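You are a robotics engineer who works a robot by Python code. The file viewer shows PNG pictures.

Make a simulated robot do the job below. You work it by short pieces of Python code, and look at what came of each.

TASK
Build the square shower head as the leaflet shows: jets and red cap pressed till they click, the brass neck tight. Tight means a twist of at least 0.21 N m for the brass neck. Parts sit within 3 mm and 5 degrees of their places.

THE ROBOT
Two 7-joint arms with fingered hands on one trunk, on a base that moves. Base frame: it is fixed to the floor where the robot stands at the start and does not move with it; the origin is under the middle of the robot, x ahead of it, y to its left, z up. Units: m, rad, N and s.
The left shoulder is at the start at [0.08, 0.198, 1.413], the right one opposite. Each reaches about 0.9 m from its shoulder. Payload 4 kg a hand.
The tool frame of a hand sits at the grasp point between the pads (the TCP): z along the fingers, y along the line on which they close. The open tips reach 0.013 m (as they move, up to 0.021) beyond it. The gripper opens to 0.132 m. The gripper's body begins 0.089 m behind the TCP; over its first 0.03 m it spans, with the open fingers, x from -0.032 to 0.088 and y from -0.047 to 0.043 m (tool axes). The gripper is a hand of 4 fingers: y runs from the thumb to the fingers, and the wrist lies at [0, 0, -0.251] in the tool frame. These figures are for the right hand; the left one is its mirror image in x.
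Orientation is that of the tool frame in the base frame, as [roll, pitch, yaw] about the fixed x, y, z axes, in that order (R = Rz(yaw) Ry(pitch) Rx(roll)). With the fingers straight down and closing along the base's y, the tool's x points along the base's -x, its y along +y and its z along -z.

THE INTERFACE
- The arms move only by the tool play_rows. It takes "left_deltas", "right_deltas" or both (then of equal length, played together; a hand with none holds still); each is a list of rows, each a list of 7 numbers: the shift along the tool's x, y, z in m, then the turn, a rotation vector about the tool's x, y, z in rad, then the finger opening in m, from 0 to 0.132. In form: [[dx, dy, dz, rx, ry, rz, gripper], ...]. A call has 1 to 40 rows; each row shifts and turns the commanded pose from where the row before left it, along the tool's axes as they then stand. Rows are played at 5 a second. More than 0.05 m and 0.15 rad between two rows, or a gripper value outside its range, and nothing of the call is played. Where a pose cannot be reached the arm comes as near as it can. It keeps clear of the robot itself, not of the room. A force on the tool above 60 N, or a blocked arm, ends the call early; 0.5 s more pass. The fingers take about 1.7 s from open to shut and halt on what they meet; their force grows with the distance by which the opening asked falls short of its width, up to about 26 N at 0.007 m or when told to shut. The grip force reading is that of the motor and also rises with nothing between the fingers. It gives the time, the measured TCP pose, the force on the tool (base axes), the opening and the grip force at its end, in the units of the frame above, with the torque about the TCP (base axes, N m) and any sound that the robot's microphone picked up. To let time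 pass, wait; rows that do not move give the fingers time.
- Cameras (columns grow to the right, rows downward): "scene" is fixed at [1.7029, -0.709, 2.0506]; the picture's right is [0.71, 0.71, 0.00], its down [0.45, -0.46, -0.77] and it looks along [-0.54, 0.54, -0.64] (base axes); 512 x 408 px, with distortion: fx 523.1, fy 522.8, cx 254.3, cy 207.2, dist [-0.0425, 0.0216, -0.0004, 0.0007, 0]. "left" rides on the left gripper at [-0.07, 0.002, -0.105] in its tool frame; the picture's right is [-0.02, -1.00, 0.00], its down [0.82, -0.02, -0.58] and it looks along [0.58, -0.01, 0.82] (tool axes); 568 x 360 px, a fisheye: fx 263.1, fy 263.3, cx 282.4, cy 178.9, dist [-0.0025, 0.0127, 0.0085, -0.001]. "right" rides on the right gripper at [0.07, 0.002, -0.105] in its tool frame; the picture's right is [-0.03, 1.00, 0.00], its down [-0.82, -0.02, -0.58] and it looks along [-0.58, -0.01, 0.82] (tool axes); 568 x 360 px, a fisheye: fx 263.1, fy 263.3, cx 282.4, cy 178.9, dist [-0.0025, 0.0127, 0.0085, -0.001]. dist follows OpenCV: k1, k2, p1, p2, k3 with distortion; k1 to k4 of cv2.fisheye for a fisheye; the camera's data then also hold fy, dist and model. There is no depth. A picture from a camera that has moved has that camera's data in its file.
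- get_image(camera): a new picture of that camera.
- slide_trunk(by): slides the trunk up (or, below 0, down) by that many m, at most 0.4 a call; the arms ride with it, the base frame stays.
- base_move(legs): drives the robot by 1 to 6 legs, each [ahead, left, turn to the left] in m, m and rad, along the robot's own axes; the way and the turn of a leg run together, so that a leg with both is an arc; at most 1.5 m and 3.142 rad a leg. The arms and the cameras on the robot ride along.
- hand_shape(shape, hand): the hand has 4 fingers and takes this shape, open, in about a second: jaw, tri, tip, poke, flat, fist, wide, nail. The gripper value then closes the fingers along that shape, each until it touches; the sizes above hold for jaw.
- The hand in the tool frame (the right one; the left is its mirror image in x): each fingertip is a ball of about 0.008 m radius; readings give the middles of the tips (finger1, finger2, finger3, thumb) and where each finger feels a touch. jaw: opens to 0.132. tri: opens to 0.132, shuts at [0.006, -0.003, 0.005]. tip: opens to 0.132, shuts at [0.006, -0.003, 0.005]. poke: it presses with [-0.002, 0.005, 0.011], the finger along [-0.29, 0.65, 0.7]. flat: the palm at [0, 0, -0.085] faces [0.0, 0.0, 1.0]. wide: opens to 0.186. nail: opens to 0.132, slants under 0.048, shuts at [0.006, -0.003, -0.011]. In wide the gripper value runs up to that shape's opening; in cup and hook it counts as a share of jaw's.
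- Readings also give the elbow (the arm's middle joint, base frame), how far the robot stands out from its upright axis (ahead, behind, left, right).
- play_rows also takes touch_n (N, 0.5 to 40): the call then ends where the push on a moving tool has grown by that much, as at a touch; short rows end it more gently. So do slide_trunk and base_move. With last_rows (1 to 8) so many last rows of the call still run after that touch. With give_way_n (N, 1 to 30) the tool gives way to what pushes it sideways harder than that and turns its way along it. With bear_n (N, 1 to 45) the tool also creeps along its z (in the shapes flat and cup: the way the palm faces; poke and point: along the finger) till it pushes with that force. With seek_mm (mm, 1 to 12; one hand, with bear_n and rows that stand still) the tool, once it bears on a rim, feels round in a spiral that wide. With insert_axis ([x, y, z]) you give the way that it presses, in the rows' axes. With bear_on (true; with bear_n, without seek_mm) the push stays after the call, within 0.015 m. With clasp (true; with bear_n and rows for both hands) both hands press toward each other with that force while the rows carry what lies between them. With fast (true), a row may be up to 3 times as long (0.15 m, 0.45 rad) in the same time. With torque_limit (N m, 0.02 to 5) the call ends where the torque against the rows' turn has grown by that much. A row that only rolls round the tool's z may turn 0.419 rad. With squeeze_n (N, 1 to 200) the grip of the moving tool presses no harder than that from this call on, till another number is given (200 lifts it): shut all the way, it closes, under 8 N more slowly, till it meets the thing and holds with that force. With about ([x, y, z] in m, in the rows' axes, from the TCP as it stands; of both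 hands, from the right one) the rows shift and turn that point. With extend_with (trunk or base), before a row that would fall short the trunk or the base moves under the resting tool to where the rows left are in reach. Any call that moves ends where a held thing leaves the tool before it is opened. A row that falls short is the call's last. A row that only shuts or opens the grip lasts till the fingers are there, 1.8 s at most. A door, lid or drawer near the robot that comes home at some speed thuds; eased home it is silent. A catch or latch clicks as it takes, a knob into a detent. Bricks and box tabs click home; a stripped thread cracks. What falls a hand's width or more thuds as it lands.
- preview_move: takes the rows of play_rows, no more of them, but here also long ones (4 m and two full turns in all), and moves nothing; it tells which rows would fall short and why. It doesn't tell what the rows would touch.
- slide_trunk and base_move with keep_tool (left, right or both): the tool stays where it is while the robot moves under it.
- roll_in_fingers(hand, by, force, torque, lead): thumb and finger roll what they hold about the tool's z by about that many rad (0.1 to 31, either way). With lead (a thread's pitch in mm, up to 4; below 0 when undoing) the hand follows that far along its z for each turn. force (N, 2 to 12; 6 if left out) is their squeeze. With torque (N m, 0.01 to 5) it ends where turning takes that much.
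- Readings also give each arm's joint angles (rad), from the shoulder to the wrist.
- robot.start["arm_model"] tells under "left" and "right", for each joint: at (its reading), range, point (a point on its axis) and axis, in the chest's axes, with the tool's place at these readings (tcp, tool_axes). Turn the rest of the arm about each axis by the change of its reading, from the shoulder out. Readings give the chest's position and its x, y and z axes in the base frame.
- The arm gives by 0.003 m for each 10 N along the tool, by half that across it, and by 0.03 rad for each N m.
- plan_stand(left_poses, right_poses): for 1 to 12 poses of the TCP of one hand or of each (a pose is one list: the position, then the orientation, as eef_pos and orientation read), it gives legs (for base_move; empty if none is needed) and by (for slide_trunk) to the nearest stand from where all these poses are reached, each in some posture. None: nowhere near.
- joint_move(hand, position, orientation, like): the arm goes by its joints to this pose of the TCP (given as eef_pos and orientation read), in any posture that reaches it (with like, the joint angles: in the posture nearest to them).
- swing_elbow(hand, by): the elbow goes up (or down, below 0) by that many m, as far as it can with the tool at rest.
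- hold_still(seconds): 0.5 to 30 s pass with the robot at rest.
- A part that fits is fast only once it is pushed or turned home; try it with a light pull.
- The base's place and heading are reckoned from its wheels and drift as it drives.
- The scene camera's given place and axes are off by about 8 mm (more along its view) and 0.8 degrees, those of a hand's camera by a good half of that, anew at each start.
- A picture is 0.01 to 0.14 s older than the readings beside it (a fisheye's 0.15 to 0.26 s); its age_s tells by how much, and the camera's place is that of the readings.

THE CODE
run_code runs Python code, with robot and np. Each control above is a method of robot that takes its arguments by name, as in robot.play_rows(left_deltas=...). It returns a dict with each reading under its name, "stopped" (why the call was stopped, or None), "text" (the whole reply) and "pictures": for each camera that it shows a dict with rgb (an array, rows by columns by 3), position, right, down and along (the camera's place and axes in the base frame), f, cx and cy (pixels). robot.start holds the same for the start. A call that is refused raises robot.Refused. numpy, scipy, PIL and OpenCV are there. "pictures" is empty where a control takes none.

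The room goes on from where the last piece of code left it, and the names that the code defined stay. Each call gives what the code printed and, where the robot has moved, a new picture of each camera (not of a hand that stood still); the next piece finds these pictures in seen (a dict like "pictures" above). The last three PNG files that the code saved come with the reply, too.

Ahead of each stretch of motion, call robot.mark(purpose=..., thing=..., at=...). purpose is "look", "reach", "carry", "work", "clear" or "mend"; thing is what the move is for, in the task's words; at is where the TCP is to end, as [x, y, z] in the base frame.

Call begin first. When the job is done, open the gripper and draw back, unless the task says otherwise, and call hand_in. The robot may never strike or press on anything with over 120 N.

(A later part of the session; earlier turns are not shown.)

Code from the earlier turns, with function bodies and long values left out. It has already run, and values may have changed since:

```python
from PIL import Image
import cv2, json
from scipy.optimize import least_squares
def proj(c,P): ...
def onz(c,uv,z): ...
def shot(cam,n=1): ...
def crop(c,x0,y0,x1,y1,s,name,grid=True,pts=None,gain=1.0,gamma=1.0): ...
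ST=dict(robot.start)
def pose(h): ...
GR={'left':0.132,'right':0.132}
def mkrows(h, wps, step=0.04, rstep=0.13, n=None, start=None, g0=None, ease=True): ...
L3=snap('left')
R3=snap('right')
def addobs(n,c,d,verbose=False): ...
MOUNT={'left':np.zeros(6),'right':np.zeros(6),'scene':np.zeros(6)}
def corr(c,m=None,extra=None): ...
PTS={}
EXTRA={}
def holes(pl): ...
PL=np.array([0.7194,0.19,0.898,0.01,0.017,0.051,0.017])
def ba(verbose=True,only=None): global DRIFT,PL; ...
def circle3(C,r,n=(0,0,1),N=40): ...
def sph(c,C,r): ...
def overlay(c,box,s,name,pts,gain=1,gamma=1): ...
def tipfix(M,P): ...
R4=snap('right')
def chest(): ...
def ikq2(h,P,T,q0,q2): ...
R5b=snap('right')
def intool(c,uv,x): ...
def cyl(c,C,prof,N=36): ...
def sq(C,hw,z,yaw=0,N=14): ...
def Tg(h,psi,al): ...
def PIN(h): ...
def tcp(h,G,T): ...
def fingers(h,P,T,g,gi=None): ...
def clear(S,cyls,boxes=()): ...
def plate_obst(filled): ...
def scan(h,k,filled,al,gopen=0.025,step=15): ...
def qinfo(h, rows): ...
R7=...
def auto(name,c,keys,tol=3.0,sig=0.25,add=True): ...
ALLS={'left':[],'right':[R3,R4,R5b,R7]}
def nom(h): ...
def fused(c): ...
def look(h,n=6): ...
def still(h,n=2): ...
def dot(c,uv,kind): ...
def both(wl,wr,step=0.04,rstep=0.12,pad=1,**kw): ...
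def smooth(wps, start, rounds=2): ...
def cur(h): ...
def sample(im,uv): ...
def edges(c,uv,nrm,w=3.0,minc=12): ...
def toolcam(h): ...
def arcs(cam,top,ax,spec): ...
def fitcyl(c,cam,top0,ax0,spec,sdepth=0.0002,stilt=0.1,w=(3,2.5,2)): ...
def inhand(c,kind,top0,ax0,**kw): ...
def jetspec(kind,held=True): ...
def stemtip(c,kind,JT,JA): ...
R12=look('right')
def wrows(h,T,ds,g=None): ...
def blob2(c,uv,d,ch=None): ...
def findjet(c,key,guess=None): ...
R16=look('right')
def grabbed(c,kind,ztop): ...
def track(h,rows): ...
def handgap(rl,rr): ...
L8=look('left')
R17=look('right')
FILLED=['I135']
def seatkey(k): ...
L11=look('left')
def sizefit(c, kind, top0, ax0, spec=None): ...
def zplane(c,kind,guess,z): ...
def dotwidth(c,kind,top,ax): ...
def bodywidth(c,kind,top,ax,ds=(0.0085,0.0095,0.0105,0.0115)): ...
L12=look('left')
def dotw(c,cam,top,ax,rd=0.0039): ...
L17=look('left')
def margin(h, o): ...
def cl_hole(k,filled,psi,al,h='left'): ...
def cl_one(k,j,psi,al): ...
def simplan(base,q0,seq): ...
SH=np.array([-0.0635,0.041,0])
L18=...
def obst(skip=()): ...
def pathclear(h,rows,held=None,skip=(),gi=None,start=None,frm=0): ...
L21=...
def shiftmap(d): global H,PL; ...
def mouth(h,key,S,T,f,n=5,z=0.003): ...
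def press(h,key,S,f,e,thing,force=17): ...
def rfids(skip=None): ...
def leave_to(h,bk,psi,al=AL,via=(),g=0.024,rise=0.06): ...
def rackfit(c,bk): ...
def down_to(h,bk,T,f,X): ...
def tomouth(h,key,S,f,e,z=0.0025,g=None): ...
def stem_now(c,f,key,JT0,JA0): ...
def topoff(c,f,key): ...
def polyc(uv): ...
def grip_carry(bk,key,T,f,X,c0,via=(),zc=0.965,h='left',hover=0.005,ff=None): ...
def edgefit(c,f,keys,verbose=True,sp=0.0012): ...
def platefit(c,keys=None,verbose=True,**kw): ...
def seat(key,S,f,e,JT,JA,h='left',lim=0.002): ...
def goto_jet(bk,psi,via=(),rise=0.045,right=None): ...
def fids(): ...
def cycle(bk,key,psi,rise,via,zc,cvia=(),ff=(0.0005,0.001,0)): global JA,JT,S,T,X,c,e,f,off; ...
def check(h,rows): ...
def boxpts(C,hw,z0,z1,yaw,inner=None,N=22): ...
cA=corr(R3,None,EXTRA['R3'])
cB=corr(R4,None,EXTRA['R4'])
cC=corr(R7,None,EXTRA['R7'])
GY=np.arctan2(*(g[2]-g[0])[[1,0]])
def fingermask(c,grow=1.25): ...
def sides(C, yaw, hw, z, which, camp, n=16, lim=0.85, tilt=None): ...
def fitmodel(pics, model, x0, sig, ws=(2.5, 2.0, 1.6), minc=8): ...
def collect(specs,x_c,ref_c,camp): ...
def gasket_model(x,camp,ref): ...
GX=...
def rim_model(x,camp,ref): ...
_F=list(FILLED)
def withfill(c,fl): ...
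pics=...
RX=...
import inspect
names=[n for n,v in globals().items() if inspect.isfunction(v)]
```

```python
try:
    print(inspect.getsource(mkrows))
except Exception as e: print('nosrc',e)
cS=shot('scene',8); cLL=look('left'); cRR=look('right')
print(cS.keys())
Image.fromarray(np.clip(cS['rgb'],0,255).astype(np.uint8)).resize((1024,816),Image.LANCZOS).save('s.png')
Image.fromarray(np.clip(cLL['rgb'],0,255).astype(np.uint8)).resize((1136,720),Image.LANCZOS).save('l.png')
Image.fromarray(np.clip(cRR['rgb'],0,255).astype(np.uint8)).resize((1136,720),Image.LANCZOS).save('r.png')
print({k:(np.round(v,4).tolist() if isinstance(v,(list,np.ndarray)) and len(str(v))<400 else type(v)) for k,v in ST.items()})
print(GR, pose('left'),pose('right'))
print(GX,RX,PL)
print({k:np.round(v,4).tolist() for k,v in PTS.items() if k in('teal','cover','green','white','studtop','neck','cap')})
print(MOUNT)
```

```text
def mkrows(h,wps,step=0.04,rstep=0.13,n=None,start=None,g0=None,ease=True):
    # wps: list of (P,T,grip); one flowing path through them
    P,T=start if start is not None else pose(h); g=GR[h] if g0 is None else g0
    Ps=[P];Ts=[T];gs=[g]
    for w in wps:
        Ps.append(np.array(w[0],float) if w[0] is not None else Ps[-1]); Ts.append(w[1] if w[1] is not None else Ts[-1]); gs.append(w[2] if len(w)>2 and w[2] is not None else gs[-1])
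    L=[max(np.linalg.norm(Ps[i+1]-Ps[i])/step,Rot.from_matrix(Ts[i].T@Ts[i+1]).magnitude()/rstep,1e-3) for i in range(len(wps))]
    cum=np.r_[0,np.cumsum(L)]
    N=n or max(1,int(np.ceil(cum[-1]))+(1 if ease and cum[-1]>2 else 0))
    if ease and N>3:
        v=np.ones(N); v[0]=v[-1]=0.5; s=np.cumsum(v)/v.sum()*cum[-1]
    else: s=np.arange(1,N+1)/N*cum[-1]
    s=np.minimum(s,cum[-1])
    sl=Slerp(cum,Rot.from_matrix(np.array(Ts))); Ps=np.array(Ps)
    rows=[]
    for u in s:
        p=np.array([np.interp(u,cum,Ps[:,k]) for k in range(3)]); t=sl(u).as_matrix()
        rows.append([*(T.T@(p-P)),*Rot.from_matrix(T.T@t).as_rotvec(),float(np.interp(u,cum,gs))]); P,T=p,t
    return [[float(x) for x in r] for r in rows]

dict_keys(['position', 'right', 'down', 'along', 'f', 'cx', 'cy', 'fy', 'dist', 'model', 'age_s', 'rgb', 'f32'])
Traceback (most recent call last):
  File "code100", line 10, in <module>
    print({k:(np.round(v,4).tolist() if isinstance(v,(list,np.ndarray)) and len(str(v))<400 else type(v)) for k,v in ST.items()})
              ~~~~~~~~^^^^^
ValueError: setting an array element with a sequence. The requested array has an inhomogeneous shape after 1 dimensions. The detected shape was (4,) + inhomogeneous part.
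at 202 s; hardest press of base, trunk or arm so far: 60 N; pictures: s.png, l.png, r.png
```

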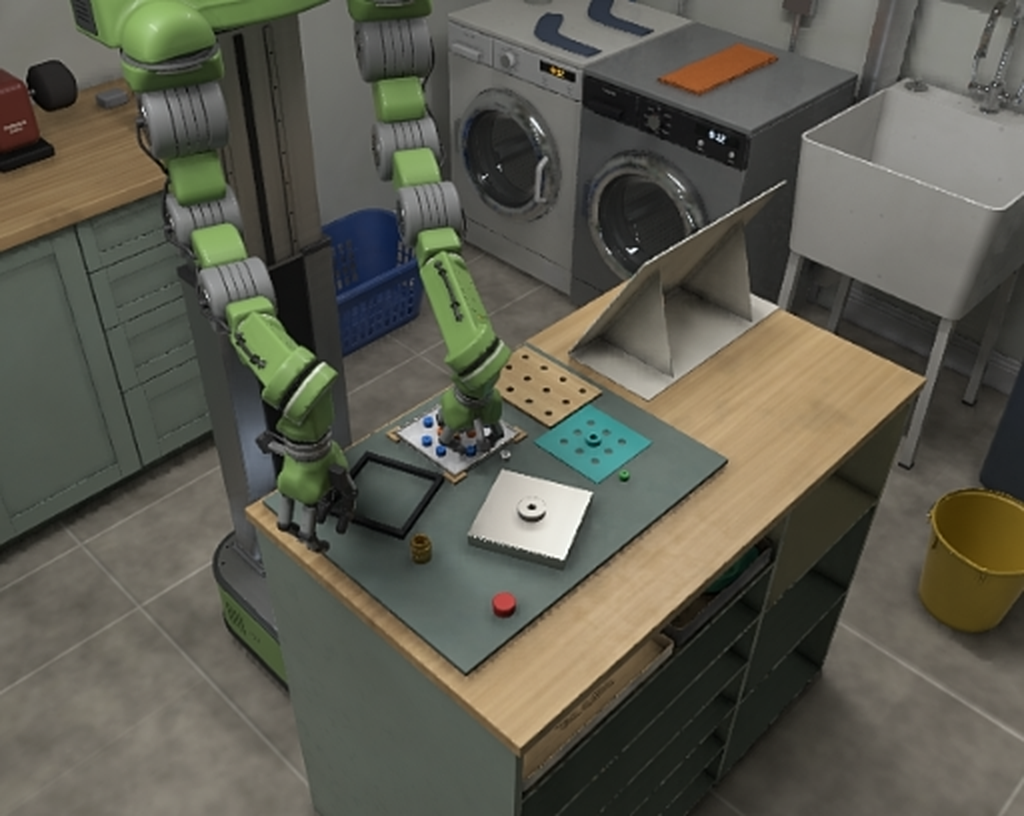

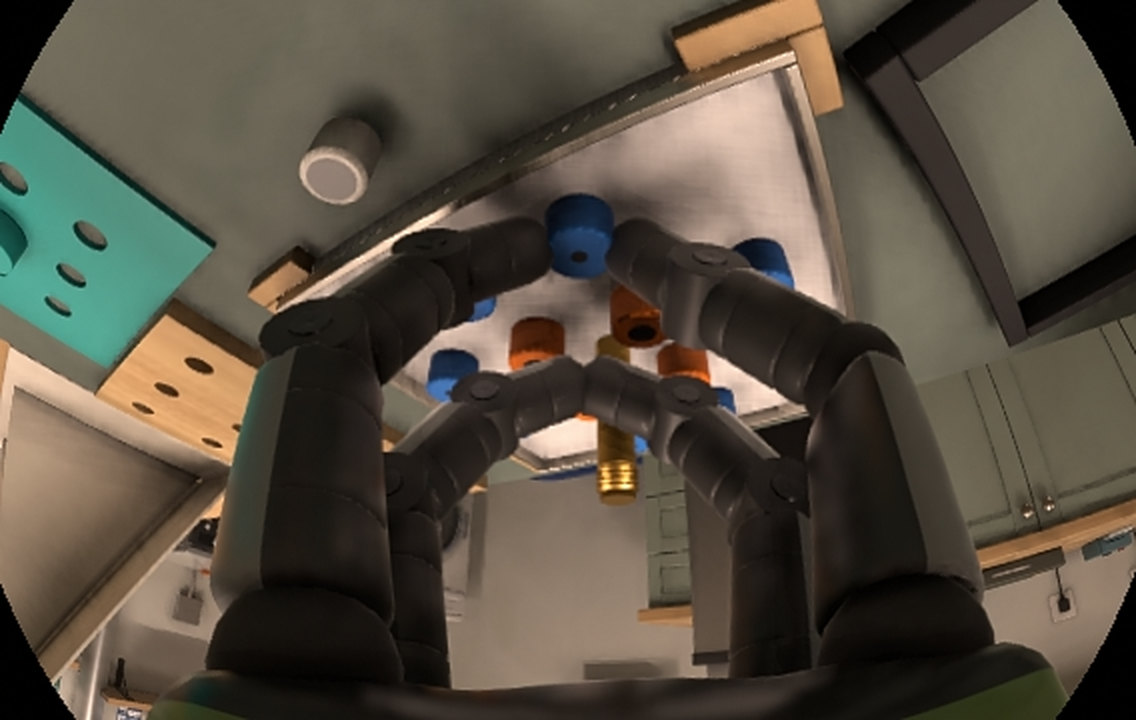

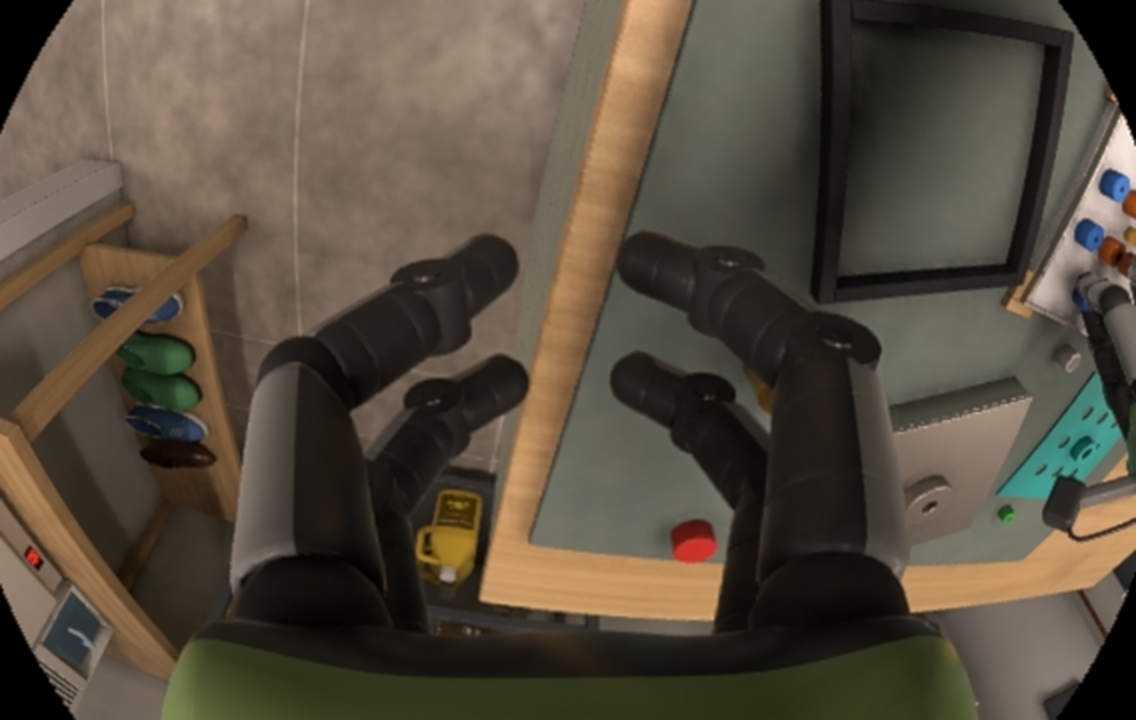

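```python
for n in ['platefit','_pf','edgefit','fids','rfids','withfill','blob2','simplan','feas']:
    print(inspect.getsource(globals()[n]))
print({k:v for k,v in ST.items() if k not in('text','pictures')})
print(GR, pose('left'),pose('right'))
print(GX,RX,PL)
print({k:np.round(v,4).tolist() for k,v in PTS.items()})
print(MOUNT, SH)
```

```text
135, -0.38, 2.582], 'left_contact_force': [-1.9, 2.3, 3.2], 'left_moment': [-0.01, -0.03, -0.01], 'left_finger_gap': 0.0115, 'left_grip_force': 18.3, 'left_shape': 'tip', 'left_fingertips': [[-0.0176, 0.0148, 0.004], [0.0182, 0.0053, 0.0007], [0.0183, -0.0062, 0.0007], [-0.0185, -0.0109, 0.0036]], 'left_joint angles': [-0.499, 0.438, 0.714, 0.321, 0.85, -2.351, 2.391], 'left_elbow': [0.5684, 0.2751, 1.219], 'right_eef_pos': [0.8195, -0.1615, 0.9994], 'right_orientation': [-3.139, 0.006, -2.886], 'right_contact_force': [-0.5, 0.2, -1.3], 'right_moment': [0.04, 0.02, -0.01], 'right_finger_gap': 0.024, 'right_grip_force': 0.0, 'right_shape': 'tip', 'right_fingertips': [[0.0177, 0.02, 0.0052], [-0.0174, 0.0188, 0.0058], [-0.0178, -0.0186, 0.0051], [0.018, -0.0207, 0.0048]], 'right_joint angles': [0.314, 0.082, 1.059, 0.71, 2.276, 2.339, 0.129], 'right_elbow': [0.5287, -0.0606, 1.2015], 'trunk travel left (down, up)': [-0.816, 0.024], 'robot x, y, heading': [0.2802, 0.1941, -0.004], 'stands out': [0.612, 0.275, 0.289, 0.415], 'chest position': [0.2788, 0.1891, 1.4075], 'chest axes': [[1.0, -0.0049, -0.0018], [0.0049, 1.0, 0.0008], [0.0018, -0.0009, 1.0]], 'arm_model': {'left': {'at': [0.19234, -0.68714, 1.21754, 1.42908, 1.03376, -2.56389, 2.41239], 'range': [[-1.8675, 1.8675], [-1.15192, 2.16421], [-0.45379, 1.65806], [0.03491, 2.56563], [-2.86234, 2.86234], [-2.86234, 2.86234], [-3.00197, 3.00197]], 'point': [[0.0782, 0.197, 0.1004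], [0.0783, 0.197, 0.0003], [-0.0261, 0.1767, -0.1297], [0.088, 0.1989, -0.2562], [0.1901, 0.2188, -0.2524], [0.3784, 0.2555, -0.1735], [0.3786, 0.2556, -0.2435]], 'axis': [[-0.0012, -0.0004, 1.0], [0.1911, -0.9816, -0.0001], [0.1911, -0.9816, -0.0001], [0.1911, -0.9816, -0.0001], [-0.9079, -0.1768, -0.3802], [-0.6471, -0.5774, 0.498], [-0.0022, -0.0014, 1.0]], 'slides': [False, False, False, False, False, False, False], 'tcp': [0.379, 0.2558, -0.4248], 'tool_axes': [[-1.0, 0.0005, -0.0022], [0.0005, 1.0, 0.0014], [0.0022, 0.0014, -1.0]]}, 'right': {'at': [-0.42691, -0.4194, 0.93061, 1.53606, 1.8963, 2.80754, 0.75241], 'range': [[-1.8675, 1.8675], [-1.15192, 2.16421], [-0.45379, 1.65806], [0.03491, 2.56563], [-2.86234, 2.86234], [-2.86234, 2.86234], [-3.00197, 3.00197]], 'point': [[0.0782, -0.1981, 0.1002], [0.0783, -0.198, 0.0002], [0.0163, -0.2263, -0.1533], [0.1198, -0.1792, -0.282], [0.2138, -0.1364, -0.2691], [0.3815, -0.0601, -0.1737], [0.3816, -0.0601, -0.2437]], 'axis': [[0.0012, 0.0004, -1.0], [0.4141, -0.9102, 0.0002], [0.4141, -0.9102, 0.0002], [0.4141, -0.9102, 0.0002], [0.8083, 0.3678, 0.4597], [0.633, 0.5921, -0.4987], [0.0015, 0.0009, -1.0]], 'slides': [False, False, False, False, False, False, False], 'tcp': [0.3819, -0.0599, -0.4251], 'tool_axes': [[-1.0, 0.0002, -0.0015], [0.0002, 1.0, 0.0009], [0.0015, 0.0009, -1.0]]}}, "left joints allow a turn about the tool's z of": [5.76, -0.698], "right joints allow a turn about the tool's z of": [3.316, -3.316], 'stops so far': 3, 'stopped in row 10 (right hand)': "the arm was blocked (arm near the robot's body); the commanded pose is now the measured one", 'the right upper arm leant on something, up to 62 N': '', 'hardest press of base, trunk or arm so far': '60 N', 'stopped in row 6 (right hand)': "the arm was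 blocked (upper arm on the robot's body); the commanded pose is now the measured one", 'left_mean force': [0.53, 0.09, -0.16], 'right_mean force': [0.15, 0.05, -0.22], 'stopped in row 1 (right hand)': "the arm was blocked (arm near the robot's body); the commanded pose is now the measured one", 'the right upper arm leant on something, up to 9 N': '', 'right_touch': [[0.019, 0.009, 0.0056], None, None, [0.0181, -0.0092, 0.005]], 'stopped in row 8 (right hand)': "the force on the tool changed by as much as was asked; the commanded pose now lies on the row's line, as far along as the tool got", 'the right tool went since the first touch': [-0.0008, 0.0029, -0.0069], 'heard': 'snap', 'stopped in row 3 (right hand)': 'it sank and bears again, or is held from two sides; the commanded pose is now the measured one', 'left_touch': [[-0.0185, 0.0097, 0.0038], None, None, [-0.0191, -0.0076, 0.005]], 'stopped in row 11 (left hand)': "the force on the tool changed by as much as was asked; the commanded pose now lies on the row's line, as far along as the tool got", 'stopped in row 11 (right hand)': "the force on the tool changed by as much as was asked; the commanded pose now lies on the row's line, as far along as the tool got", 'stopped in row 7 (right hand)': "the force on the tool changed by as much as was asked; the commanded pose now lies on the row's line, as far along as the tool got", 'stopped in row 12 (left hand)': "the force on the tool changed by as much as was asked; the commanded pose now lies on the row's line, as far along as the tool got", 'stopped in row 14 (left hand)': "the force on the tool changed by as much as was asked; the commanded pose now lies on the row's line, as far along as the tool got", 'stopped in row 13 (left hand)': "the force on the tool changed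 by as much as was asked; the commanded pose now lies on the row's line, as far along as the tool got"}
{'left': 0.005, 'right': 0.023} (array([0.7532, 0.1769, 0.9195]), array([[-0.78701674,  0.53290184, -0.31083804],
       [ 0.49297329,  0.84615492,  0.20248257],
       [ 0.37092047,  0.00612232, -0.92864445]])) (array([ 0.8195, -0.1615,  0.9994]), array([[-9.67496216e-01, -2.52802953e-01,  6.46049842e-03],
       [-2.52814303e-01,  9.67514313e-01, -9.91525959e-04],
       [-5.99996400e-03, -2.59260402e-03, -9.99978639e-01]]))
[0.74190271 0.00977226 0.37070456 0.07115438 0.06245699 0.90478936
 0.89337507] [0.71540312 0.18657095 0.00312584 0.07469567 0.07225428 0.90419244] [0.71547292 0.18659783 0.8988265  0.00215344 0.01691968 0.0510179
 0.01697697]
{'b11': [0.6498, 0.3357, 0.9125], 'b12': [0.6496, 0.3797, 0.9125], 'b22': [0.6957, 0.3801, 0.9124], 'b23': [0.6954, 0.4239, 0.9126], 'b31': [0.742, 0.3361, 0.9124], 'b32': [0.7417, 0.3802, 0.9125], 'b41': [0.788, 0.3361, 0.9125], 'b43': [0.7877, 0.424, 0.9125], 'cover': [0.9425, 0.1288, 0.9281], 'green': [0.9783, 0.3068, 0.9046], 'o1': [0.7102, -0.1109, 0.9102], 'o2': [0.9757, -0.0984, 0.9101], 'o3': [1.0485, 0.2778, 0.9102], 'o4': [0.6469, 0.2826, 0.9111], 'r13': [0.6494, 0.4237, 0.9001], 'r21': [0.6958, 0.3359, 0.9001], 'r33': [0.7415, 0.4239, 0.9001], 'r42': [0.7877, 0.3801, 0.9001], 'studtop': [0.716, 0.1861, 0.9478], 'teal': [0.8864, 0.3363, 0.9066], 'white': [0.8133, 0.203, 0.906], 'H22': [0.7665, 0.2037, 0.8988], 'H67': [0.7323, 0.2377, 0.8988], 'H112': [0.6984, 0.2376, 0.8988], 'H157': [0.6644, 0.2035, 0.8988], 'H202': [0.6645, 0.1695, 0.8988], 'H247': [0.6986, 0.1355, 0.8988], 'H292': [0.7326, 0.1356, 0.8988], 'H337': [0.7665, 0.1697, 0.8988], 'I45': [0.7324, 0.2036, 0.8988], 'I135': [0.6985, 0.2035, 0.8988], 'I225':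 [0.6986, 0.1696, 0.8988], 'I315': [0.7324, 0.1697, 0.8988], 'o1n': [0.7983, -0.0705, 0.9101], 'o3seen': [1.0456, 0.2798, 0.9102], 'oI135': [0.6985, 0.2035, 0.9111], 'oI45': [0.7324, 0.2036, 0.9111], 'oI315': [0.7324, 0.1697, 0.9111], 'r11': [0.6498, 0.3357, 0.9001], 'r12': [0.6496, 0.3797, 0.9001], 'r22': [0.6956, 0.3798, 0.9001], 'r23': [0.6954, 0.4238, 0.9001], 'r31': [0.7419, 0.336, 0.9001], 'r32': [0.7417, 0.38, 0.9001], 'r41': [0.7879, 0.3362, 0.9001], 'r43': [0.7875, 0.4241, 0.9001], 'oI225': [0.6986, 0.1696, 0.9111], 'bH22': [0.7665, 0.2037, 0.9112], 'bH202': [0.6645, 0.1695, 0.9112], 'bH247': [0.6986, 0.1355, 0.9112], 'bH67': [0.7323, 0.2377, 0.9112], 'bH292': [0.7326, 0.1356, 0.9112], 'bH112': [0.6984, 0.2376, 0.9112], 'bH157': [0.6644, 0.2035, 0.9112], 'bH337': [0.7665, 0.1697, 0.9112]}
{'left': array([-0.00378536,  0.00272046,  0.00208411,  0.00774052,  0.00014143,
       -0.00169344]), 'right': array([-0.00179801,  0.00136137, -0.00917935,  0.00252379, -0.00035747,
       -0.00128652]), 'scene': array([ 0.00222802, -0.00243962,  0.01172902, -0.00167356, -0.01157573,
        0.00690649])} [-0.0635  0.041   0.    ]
at 202 s; hardest press of base, trunk or arm so far: 60 N; pictures: none, as the robot has not moved
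```

```python
for n in ['L1','L2','L12']:
    c=globals()[n]; print(n,c['position'].round(3),c.get('P'))
    Image.fromarray(c['rgb']).resize((1420,900),Image.LANCZOS).save(n+'.png')
print(len(ALLS['left']),len(ALLS['right']))
```

```text
L1 [0.489 0.627 1.18 ] None
L2 [0.487 0.624 1.171] None
L12 [0.77  0.428 1.072] [0.8492 0.3638 0.9969]
59 27
at 202 s; hardest press of base, trunk or arm so far: 60 N; pictures: L1.png, L2.png, L12.png
```

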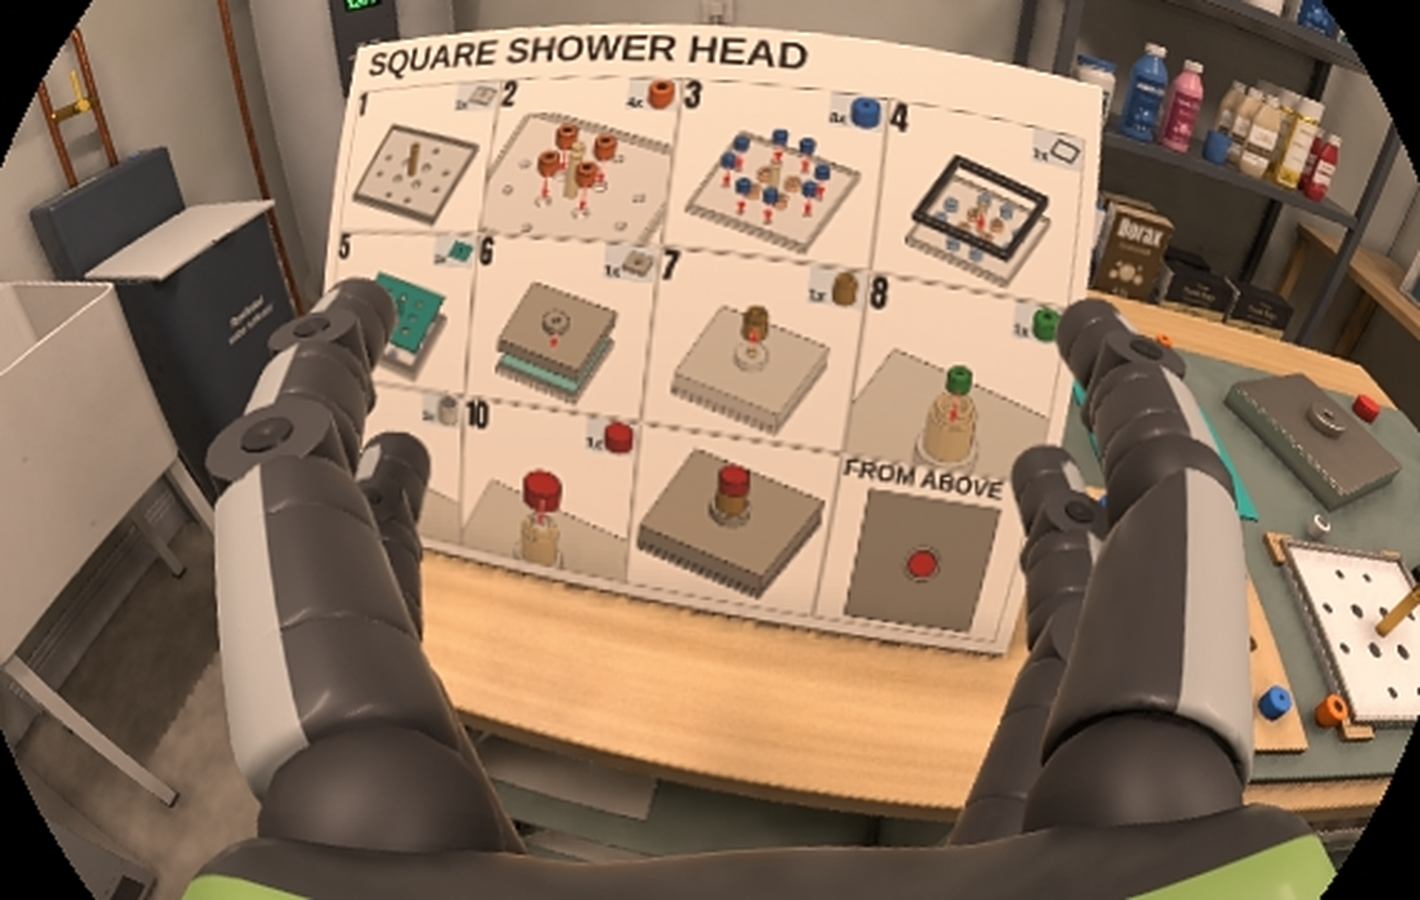

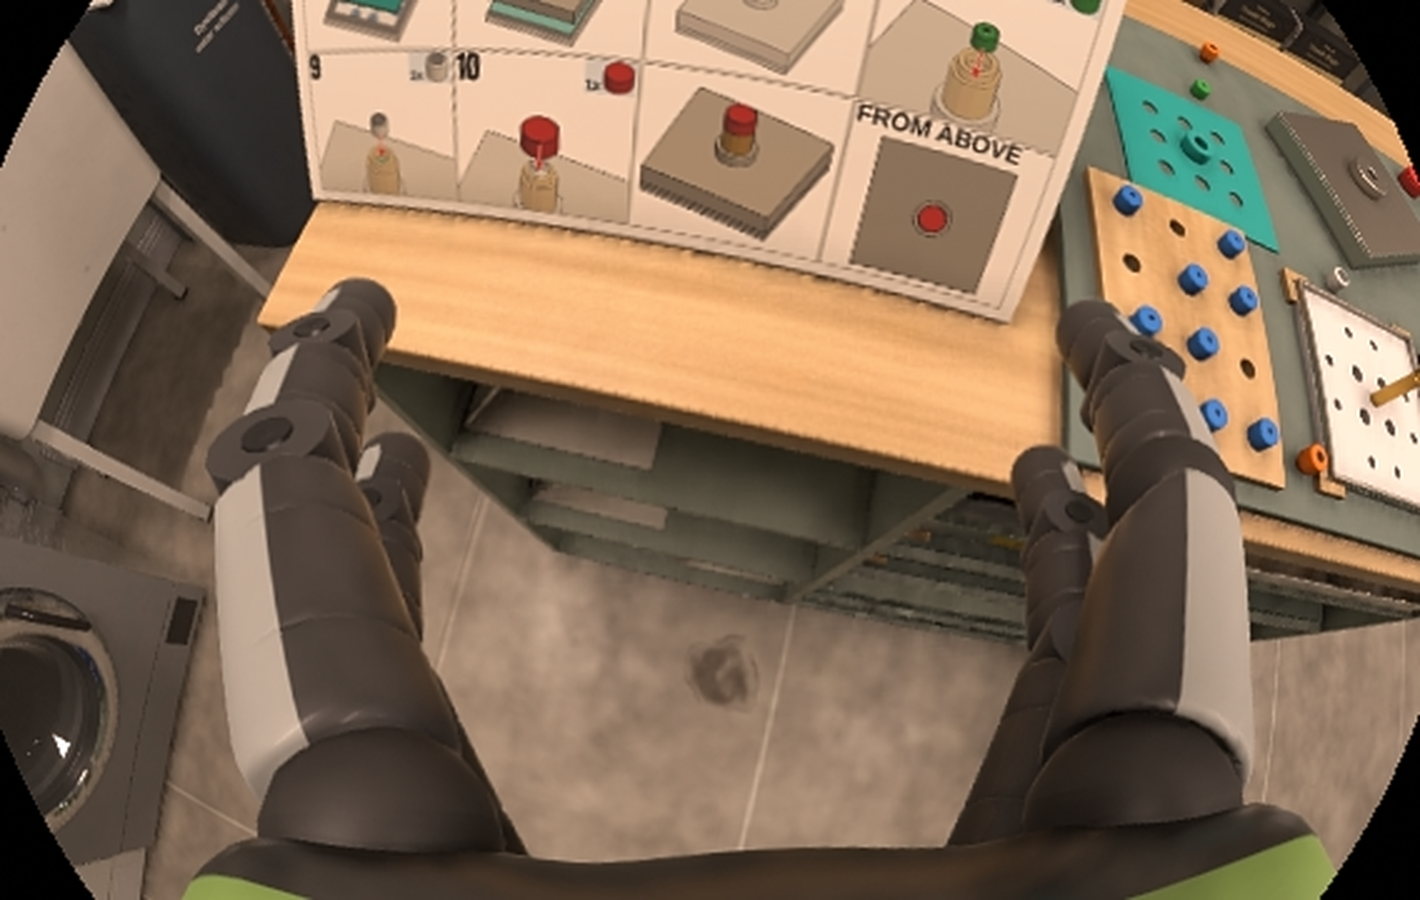

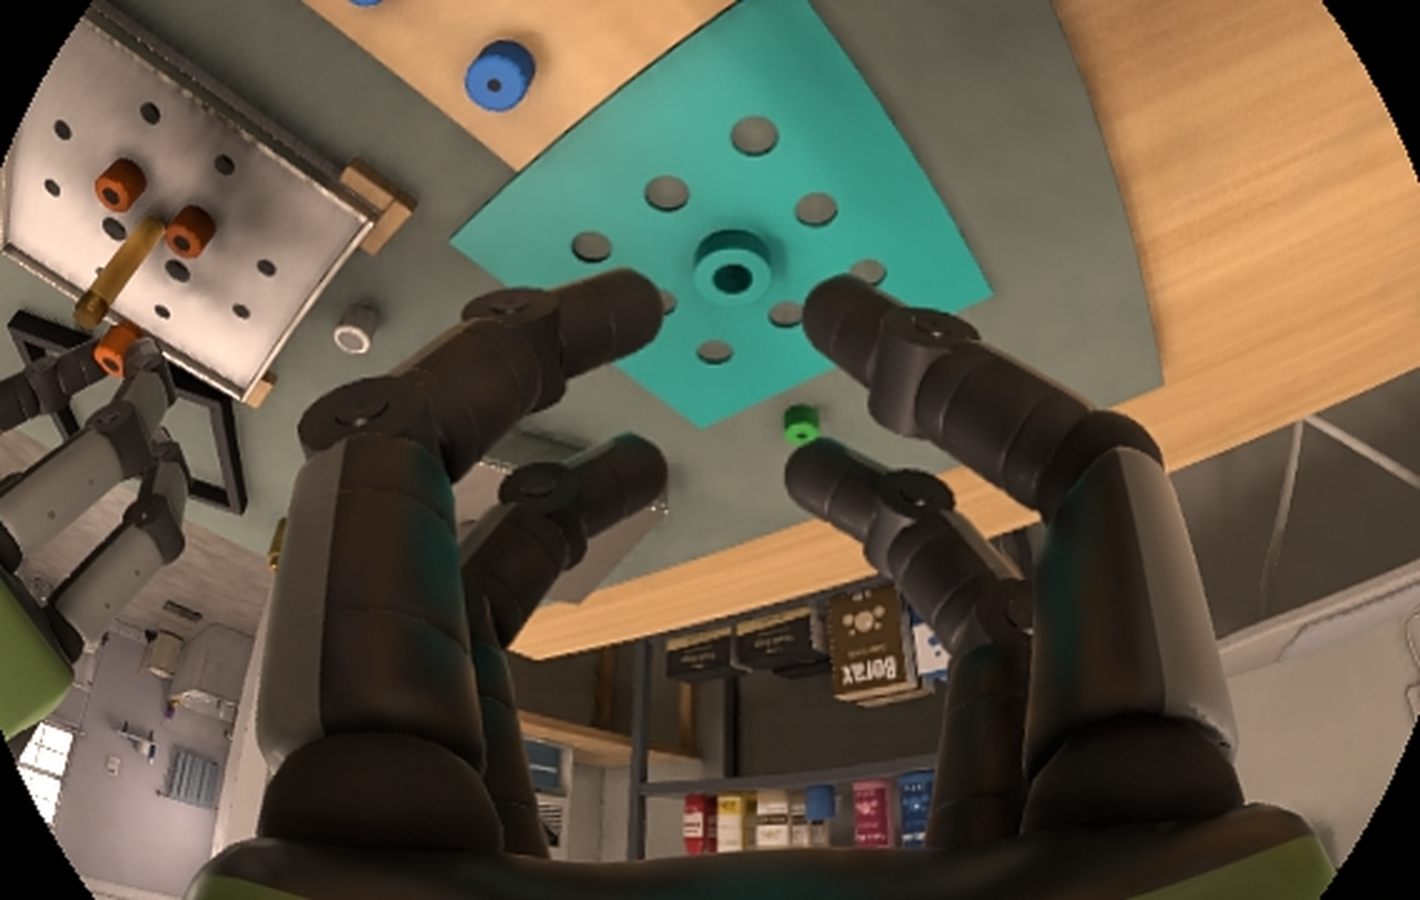

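```python
NAME={id(v):k for k,v in globals().items() if isinstance(v,dict) and 'rgb' in v and k[0] in 'LR' and k[1:2].isdigit()}
things={'teal':[0.886,0.336,0.9],'cover':[0.9425,0.129,0.928],'neck':[0.88,-0.04,0.915],'cap':[1.04,-0.02,0.905],'green':[0.978,0.307,0.9],'white':[0.813,0.203,0.9],'gasket':[0.741,0.008,0.9]}
for h in ('left','right'):
    for i,c in enumerate(ALLS[h]):
        f=fused(c)
        try: m=fingermask(c)
        except Exception as e: m=None
        s=''
        for k,p in things.items():
            u,v=proj(f,p)[0]
            if 5<u<563 and 5<v<305 and (m is None or not m[int(v),int(u)]): s+=' %s(%.2f)'%(k,np.linalg.norm(np.array(p)-f['position']))
        print(h,i,NAME.get(id(c),''),f['position'].round(2),'' if m is not None else 'nomask',s)
```

```text
left 0  [0.45 0.26 1.09] nomask 
left 1 L3 [0.62 0.3  1.1 ]   teal(0.34) green(0.42) white(0.30)
left 2 L4 [0.97 0.26 1.02]  
left 3 L5 [0.97 0.26 1.02]  
left 4 L6 [0.96 0.26 0.99]  
left 5 L7 [0.96 0.26 0.99]  
left 6 L8 [0.68 0.14 1.03]  
left 7 L9 [0.68 0.14 1.  ]   teal(0.30)
left 8 L10 [0.68 0.14 0.99]   teal(0.30)
left 9 L11 [0.68 0.14 1.06]   teal(0.33) cover(0.30) white(0.22)
left 10 L12 [0.77 0.42 1.07]   teal(0.23) green(0.29) gasket(0.45)
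left 11 L13 [0.77 0.42 1.07]   teal(0.23) green(0.29) gasket(0.45)
left 12 L14 [0.77 0.42 1.07]   teal(0.23) green(0.29) gasket(0.45)
left 13 L15 [0.77 0.42 1.07]   teal(0.23) green(0.29) gasket(0.45)
left 14 L16 [0.77 0.42 1.07]   teal(0.23) green(0.29) gasket(0.45)
left 15 L17 [0.77 0.42 1.07]   teal(0.23) green(0.29) gasket(0.45)
left 16 L18 [0.67 0.35 1.06]   white(0.26)
left 17 L19 [0.67 0.35 1.02]   white(0.24)
left 18 L20 [0.67 0.35 1.  ]   white(0.23)
left 19 L21 [0.75 0.23 1.04]  
left 20  [0.75 0.23 1.01]  
left 21  [0.75 0.23 1.  ]  
left 22 L22 [0.71 0.38 1.01]  
left 23  [0.71 0.38 1.  ]  
left 24  [0.69 0.16 1.01]   cap(0.41) green(0.34)
left 25  [0.69 0.16 1.  ]   cap(0.41) green(0.34)
left 26  [0.69 0.16 0.99]   cap(0.40) green(0.33)
left 27  [0.72 0.29 1.01]   white(0.17)
left 28  [0.72 0.29 0.99]   white(0.16)
left 29  [0.59 0.12 1.  ]   teal(0.37) neck(0.34) gasket(0.21)
left 30  [0.59 0.12 1.  ]   teal(0.38) neck(0.34) green(0.44) gasket(0.21)
left 31  [0.59 0.12 0.99]   teal(0.37) neck(0.34) green(0.44) gasket(0.21)
left 32  [0.7  0.3  1.01]   teal(0.22) green(0.30)
left 33  [0.7 0.3 1. ]   teal(0.21) green(0.29)
left 34  [0.66 0.06 1.  ]  
left 35  [0.66 0.06 1.  ]  
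left 36  [0.66 0.06 0.99]  
left 37  [0.75 0.25 1.01]   teal(0.20)
left 38  [0.75 0.25 0.99]   teal(0.19)
left 39  [0.74 0.15 1.  ]   green(0.30) white(0.14)
left 40  [0.74 0.15 0.99]   green(0.30) white(0.13)
left 41  [0.74 0.35 1.01]  
left 42  [0.74 0.35 0.99]  
left 43  [0.78 0.07 1.  ]   teal(0.31) white(0.17)
left 44  [0.78 0.07 0.99]   teal(0.30) white(0.17)
left 45  [0.76 0.32 1.01]  
left 46  [0.75 0.32 1.  ]  
left 47  [0.76 0.17 1.  ]  
left 48  [0.76 0.17 0.99]  
left 49  [0.72 0.33 1.01]  
left 50  [0.72 0.33 1.  ]  
left 51  [0.73 0.15 1.  ]  
left 52  [0.74 0.15 0.99]  
left 53  [0.72 0.29 1.01]  
left 54  [0.72 0.29 1.  ]  
left 55  [0.72 0.29 0.99]  
left 56  [0.84 0.13 1.  ]   white(0.13)
left 57  [0.84 0.13 0.99]   white(0.12)
left 58  [0.84 0.13 0.99]   white(0.12)
right 0 R3 [ 0.65 -0.1   1.11]   cover(0.41) neck(0.30) cap(0.45) gasket(0.25)
right 1 R4 [ 0.69 -0.16  1.09]   gasket(0.26)
right 2 R5b [ 0.71 -0.17  1.07]   neck(0.26) cap(0.39)
right 3 R7 [ 0.83 -0.15  1.02]   neck(0.17)
right 4  [ 0.31 -0.06  1.1 ] nomask 
right 5 R8 [ 0.83 -0.15  1.  ]   neck(0.15)
right 6 R9 [ 0.83 -0.15  1.  ]   neck(0.15)
right 7 R10 [ 0.83 -0.15  1.  ]   neck(0.15)
right 8 R11 [0.77 0.14 1.07]   teal(0.29)
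right 9 R12 [0.76 0.14 1.01]  
right 10 R13 [0.76 0.14 1.01]  
right 11 R14 [0.75 0.15 1.01]  
right 12 R15 [0.75 0.15 1.01]  
right 13 R16 [0.75 0.15 1.08]   teal(0.29)
right 14 R17 [ 0.89 -0.06  1.03]  
right 15 R18 [ 0.89 -0.06  1.  ]  
right 16 R19 [ 0.89 -0.07  1.  ]  
right 17 R20 [ 0.89 -0.06  1.  ]  
right 18 R21 [0.67 0.24 1.04]   teal(0.28) green(0.35) white(0.21)
right 19 R22 [0.67 0.23 1.01]   neck(0.36) green(0.34)
right 20 R23 [0.67 0.24 1.  ]   neck(0.36) cap(0.46) green(0.33)
right 21 R24 [0.67 0.24 1.  ]   neck(0.36) cap(0.46) green(0.33)
right 22 R25 [0.67 0.24 1.  ]   neck(0.36) cap(0.46) green(0.33)
right 23 R26 [0.67 0.24 1.  ]   neck(0.36) cap(0.46) green(0.34)
right 24 R27 [ 0.72 -0.09  1.12]   neck(0.26) cap(0.39) white(0.37) gasket(0.24)
right 25 R28 [ 0.73 -0.09  1.12]   neck(0.26) cap(0.38) white(0.37) gasket(0.24)
right 26  [ 0.75 -0.18  1.11]   teal(0.57) cap(0.39) white(0.44) gasket(0.28)
at 202 s; hardest press of base, trunk or arm so far: 60 N; pictures: none, as the robot has not moved
```

```python
def shifted(f,d):
    g=dict(f); g['position']=f['position']+d
    if 'P' in f: g['P']=f['P']+d
    return g
dA=np.array([-0.0013,-0.0021,0])
def circ(C,r,z,camp,a0=0,a1=360,n=24,refC=None):
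    rc=C if refC is None else refC
    b=np.arctan2(camp[1]-rc[1],camp[0]-rc[0]); t=b+np.radians(np.linspace(a0,a1,n,endpoint=(a1-a0)<360))
    return np.c_[C[0]+r*np.cos(t),C[1]+r*np.sin(t),np.full(n,z)],np.c_[-np.sin(t),np.cos(t),np.zeros(n)]
def cat(L): return np.vstack([a for a,b in L]),np.vstack([b for a,b in L])
ZM=0.8937
def teal_model(x,camp,ref):
    # cx,cy,yaw,hw,ztop,rhub,zhub,rbore,rhole,pitch
    sp=lambda y:[(y[3],y[4],'notfacing'),(y[3],ZM,'facing')]
    L=[collect((sp(x),sp(ref)),x[:3],ref[:3],camp)]
    L.append(circ(x[:2],x[5],x[6],camp,-80,80,12,ref)); L.append(circ(x[:2],x[5],x[4],camp,-70,70,12,ref)); L.append(circ(x[:2],x[7],x[6],camp,0,360,20,ref))
    R=np.array([[np.cos(x[2]),-np.sin(x[2])],[np.sin(x[2]),np.cos(x[2])]])
    for i in(-1,0,1):
        for j in(-1,0,1):
            if i or j: L.append(circ(x[:2]+R@np.array([i,j])*x[9],x[8],x[4],camp,-70,70,6,ref))
    return cat(L)
f12=shifted(fused(L12),dA)
for uv in [(450/2.5,243/2.5),(993/2.5,293/2.5),(703/2.5,428/2.5)]: print(onz(f12,[uv],0.8957).round(4))
for uv in [(755,135),(667,192),(591,246),(816,209),(868,271),(787,314),(714,351)]: print(onz(f12,[np.array(uv)/2.5-0.3],0.8957).round(4))
print(onz(f12,[np.array([732,279])/2.5-0.3],0.9066))
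```

```text
[[0.8174 0.2658 0.8957]]
[[0.9567 0.4082 0.8957]]
[[0.9586 0.2669 0.8957]]
[[0.8518 0.3711 0.8957]]
[[0.8517 0.337  0.8957]]
[[0.852  0.3026 0.8957]]
[[0.8858 0.3711 0.8957]]
[[0.9194 0.3722 0.8957]]
[[0.9204 0.337  0.8957]]
[[0.9201 0.3028 0.8957]]
[[0.88636652 0.33646471 0.9066    ]]
at 202 s; hardest press of base, trunk or arm so far: 60 N; pictures: none, as the robot has not moved
```

```python
f3=shifted(fused(L3),dA); f17=shifted(fused(L17),dA)
x0=np.array([0.8862,0.3368,0.005,0.0705,0.8957,0.011,0.9066,0.0058,0.006,0.0342])
TX=fitmodel([(L12,f12),(L17,f17)],teal_model,x0,[0.003,0.003,0.03,0.003,0.0005,0.002,0.002,0.002,0.002,0.002])
overlay(L12,(165,0,415,185),5,'a.png',proj(f12,teal_model(TX,f12['position'],TX)[0]))
im=np.vstack([np.hstack([cv2.resize(ALLS[h][i]['rgb'],None,fx=1.25,fy=1.25,interpolation=cv2.INTER_CUBIC) for h,i in row]) for row in [[('left',9),('right',0)],[('right',2),('right',24)],[('right',3),('right',14)]]])
Image.fromarray(im).save('b.png')
```

```text
pts [107, 106] med 0.36 x [0.8858 0.3368 0.0031 0.0709 0.8957 0.0127 0.9067 0.0065 0.0069 0.0342] sd [0.3 0.2 2.  0.3 0.5 0.1 0.5 0.1 0.1 0.1]
at 202 s; hardest press of base, trunk or arm so far: 60 N; pictures: a.png, b.png
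```

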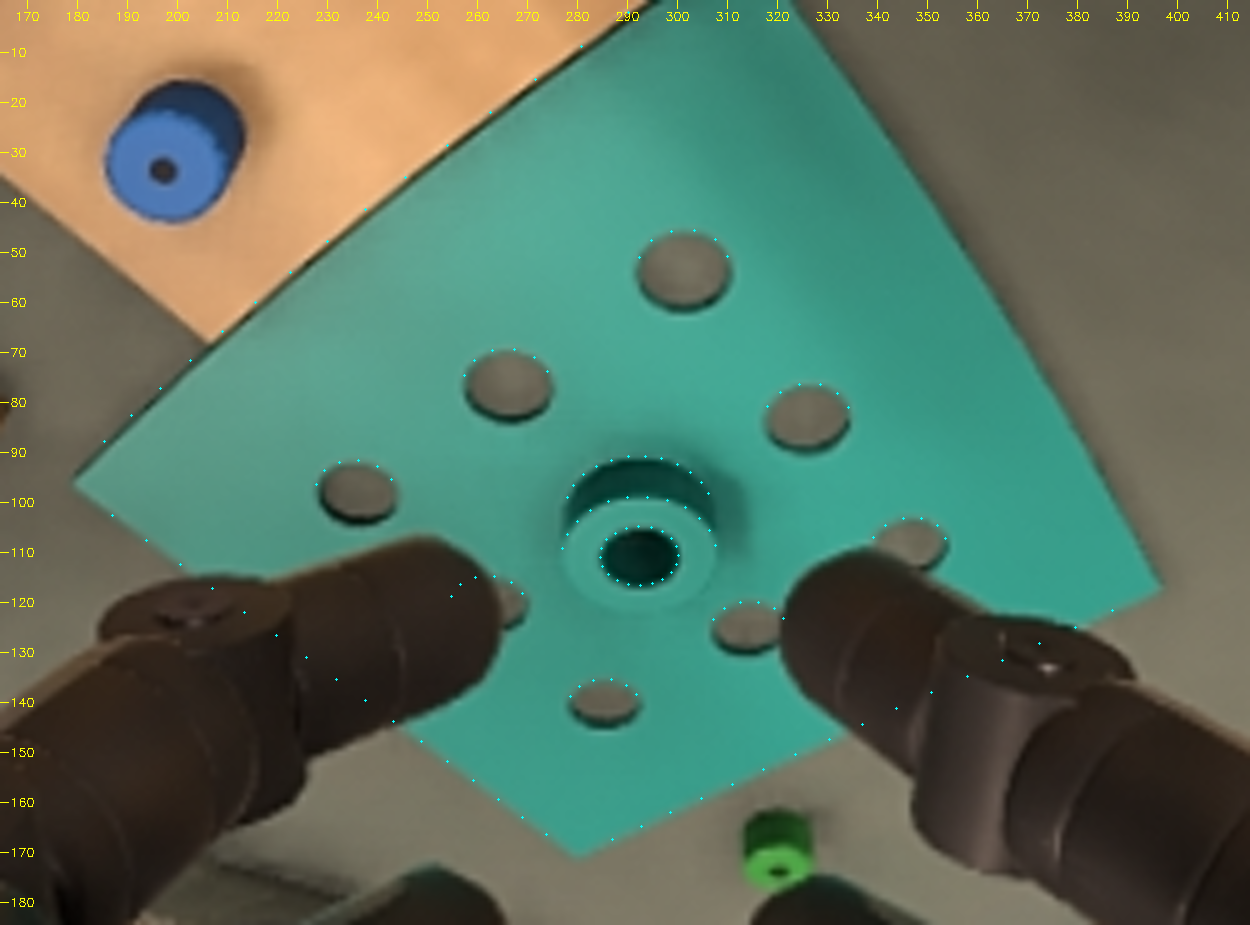

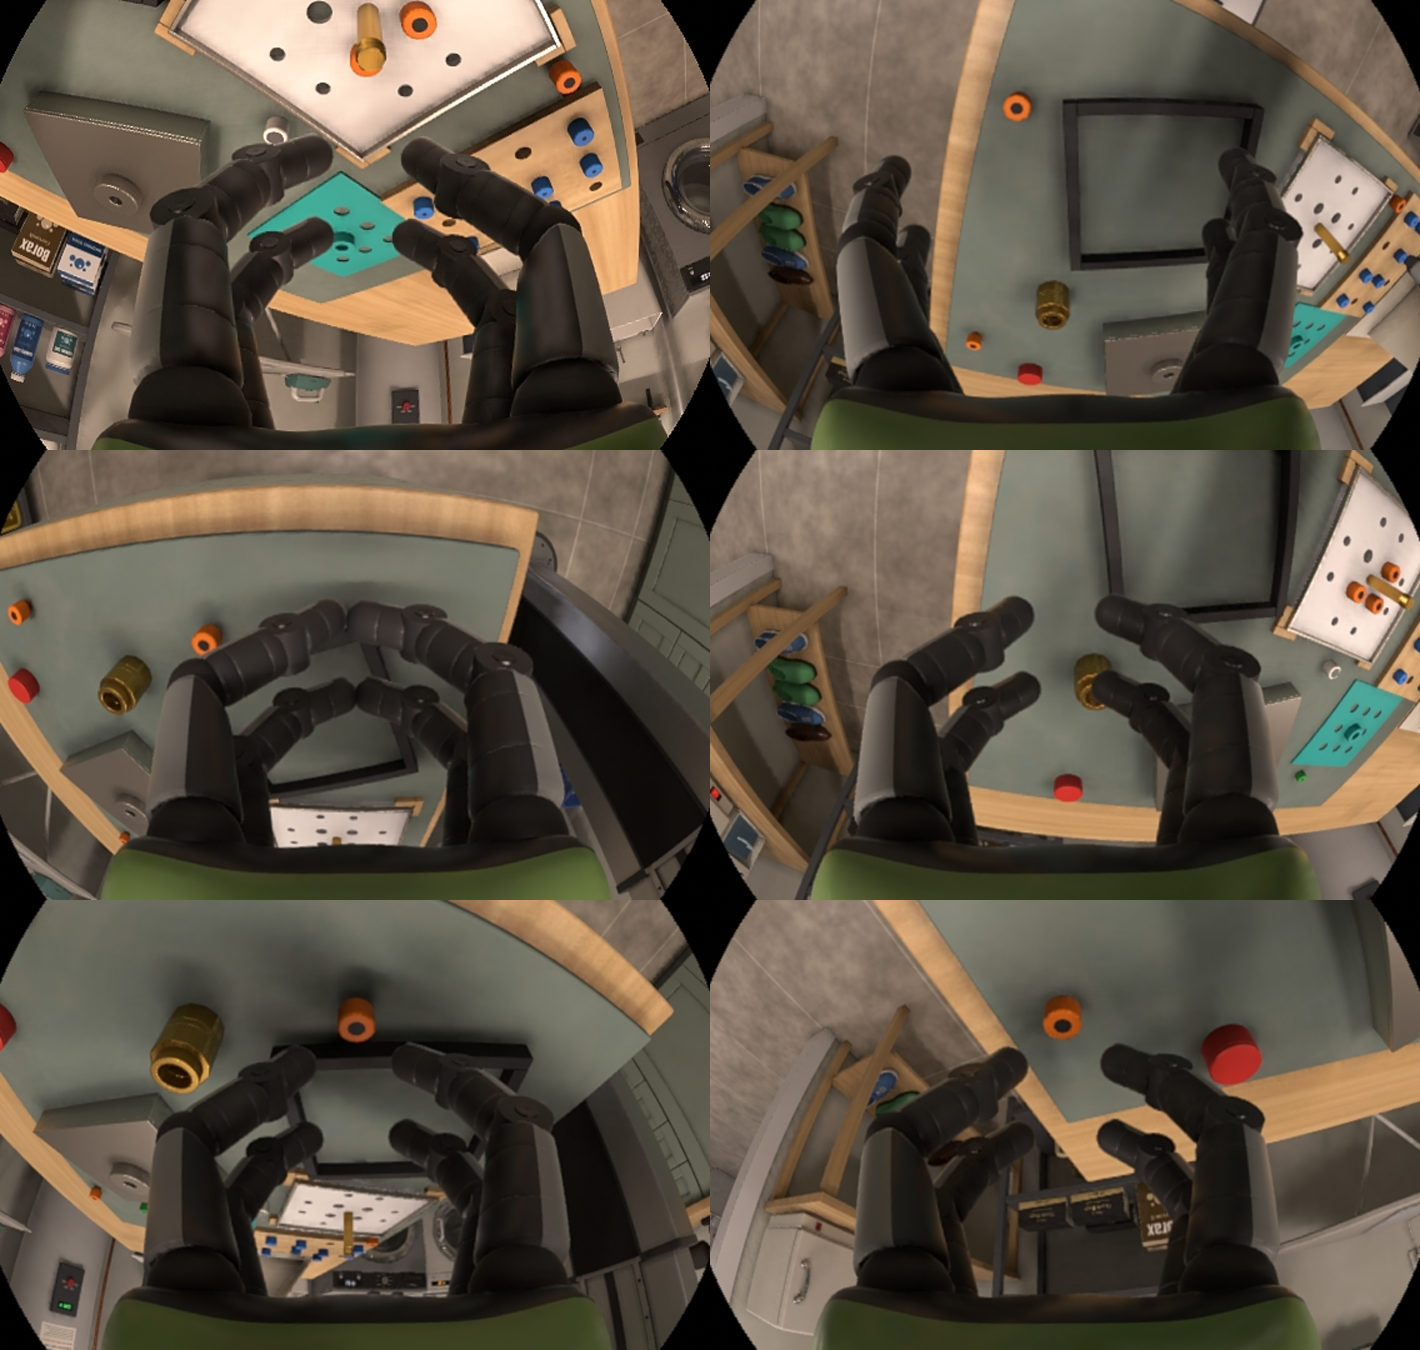

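```python
def cover_model(x,camp,ref):
    # cx,cy,yaw,hw,ztop,rboss,zboss,rbore
    sp=lambda y:[(y[3],y[4],'all'),(y[3],ZM,'facing')]
    L=[collect((sp(x),sp(ref)),x[:3],ref[:3],camp)]
    L.append(circ(x[:2],x[5],x[6],camp,0,360,24,ref)); L.append(circ(x[:2],x[5],x[4],camp,-70,70,12,ref)); L.append(circ(x[:2],x[7],x[6],camp,0,360,12,ref))
    return cat(L)
f11=shifted(fused(L11),dA); fR3=shifted(fused(R3),dA); fR7=shifted(fused(R7),dA); fR5=shifted(fused(R5b),dA); fR17=shifted(fused(R17),dA); fRR=fused(cRR); fS=corr(cS)
for uv in [(28,107),(195,117),(40,91),(208,120),(79,217)]: print(uv,onz(f11,[np.array(uv)/1.25],0.916).round(4),onz(f11,[np.array(uv)/1.25],ZM).round(4))
crop(L11,10,55,200,205,7,'a.png',gamma=0.8)
crop(R7,105,70,195,170,10,'b.png',gamma=0.7)
crop(R17,380,80,460,160,10,'c.png',gamma=0.8)
```

```text
(28, 107) [[0.8956 0.0384 0.916 ]] [[0.9297 0.0228 0.8937]]
(195, 117) [[0.8214 0.1545 0.916 ]] [[0.844  0.1569 0.8937]]
(40, 91) [[0.8722 0.0481 0.916 ]] [[0.9026 0.0341 0.8937]]
(208, 120) [[0.8181 0.1622 0.916 ]] [[0.8401 0.1657 0.8937]]
(79, 217) [[1.0365 0.0981 0.916 ]] [[1.0923 0.0918 0.8937]]
at 202 s; hardest press of base, trunk or arm so far: 60 N; pictures: a.png, b.png, c.png
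```

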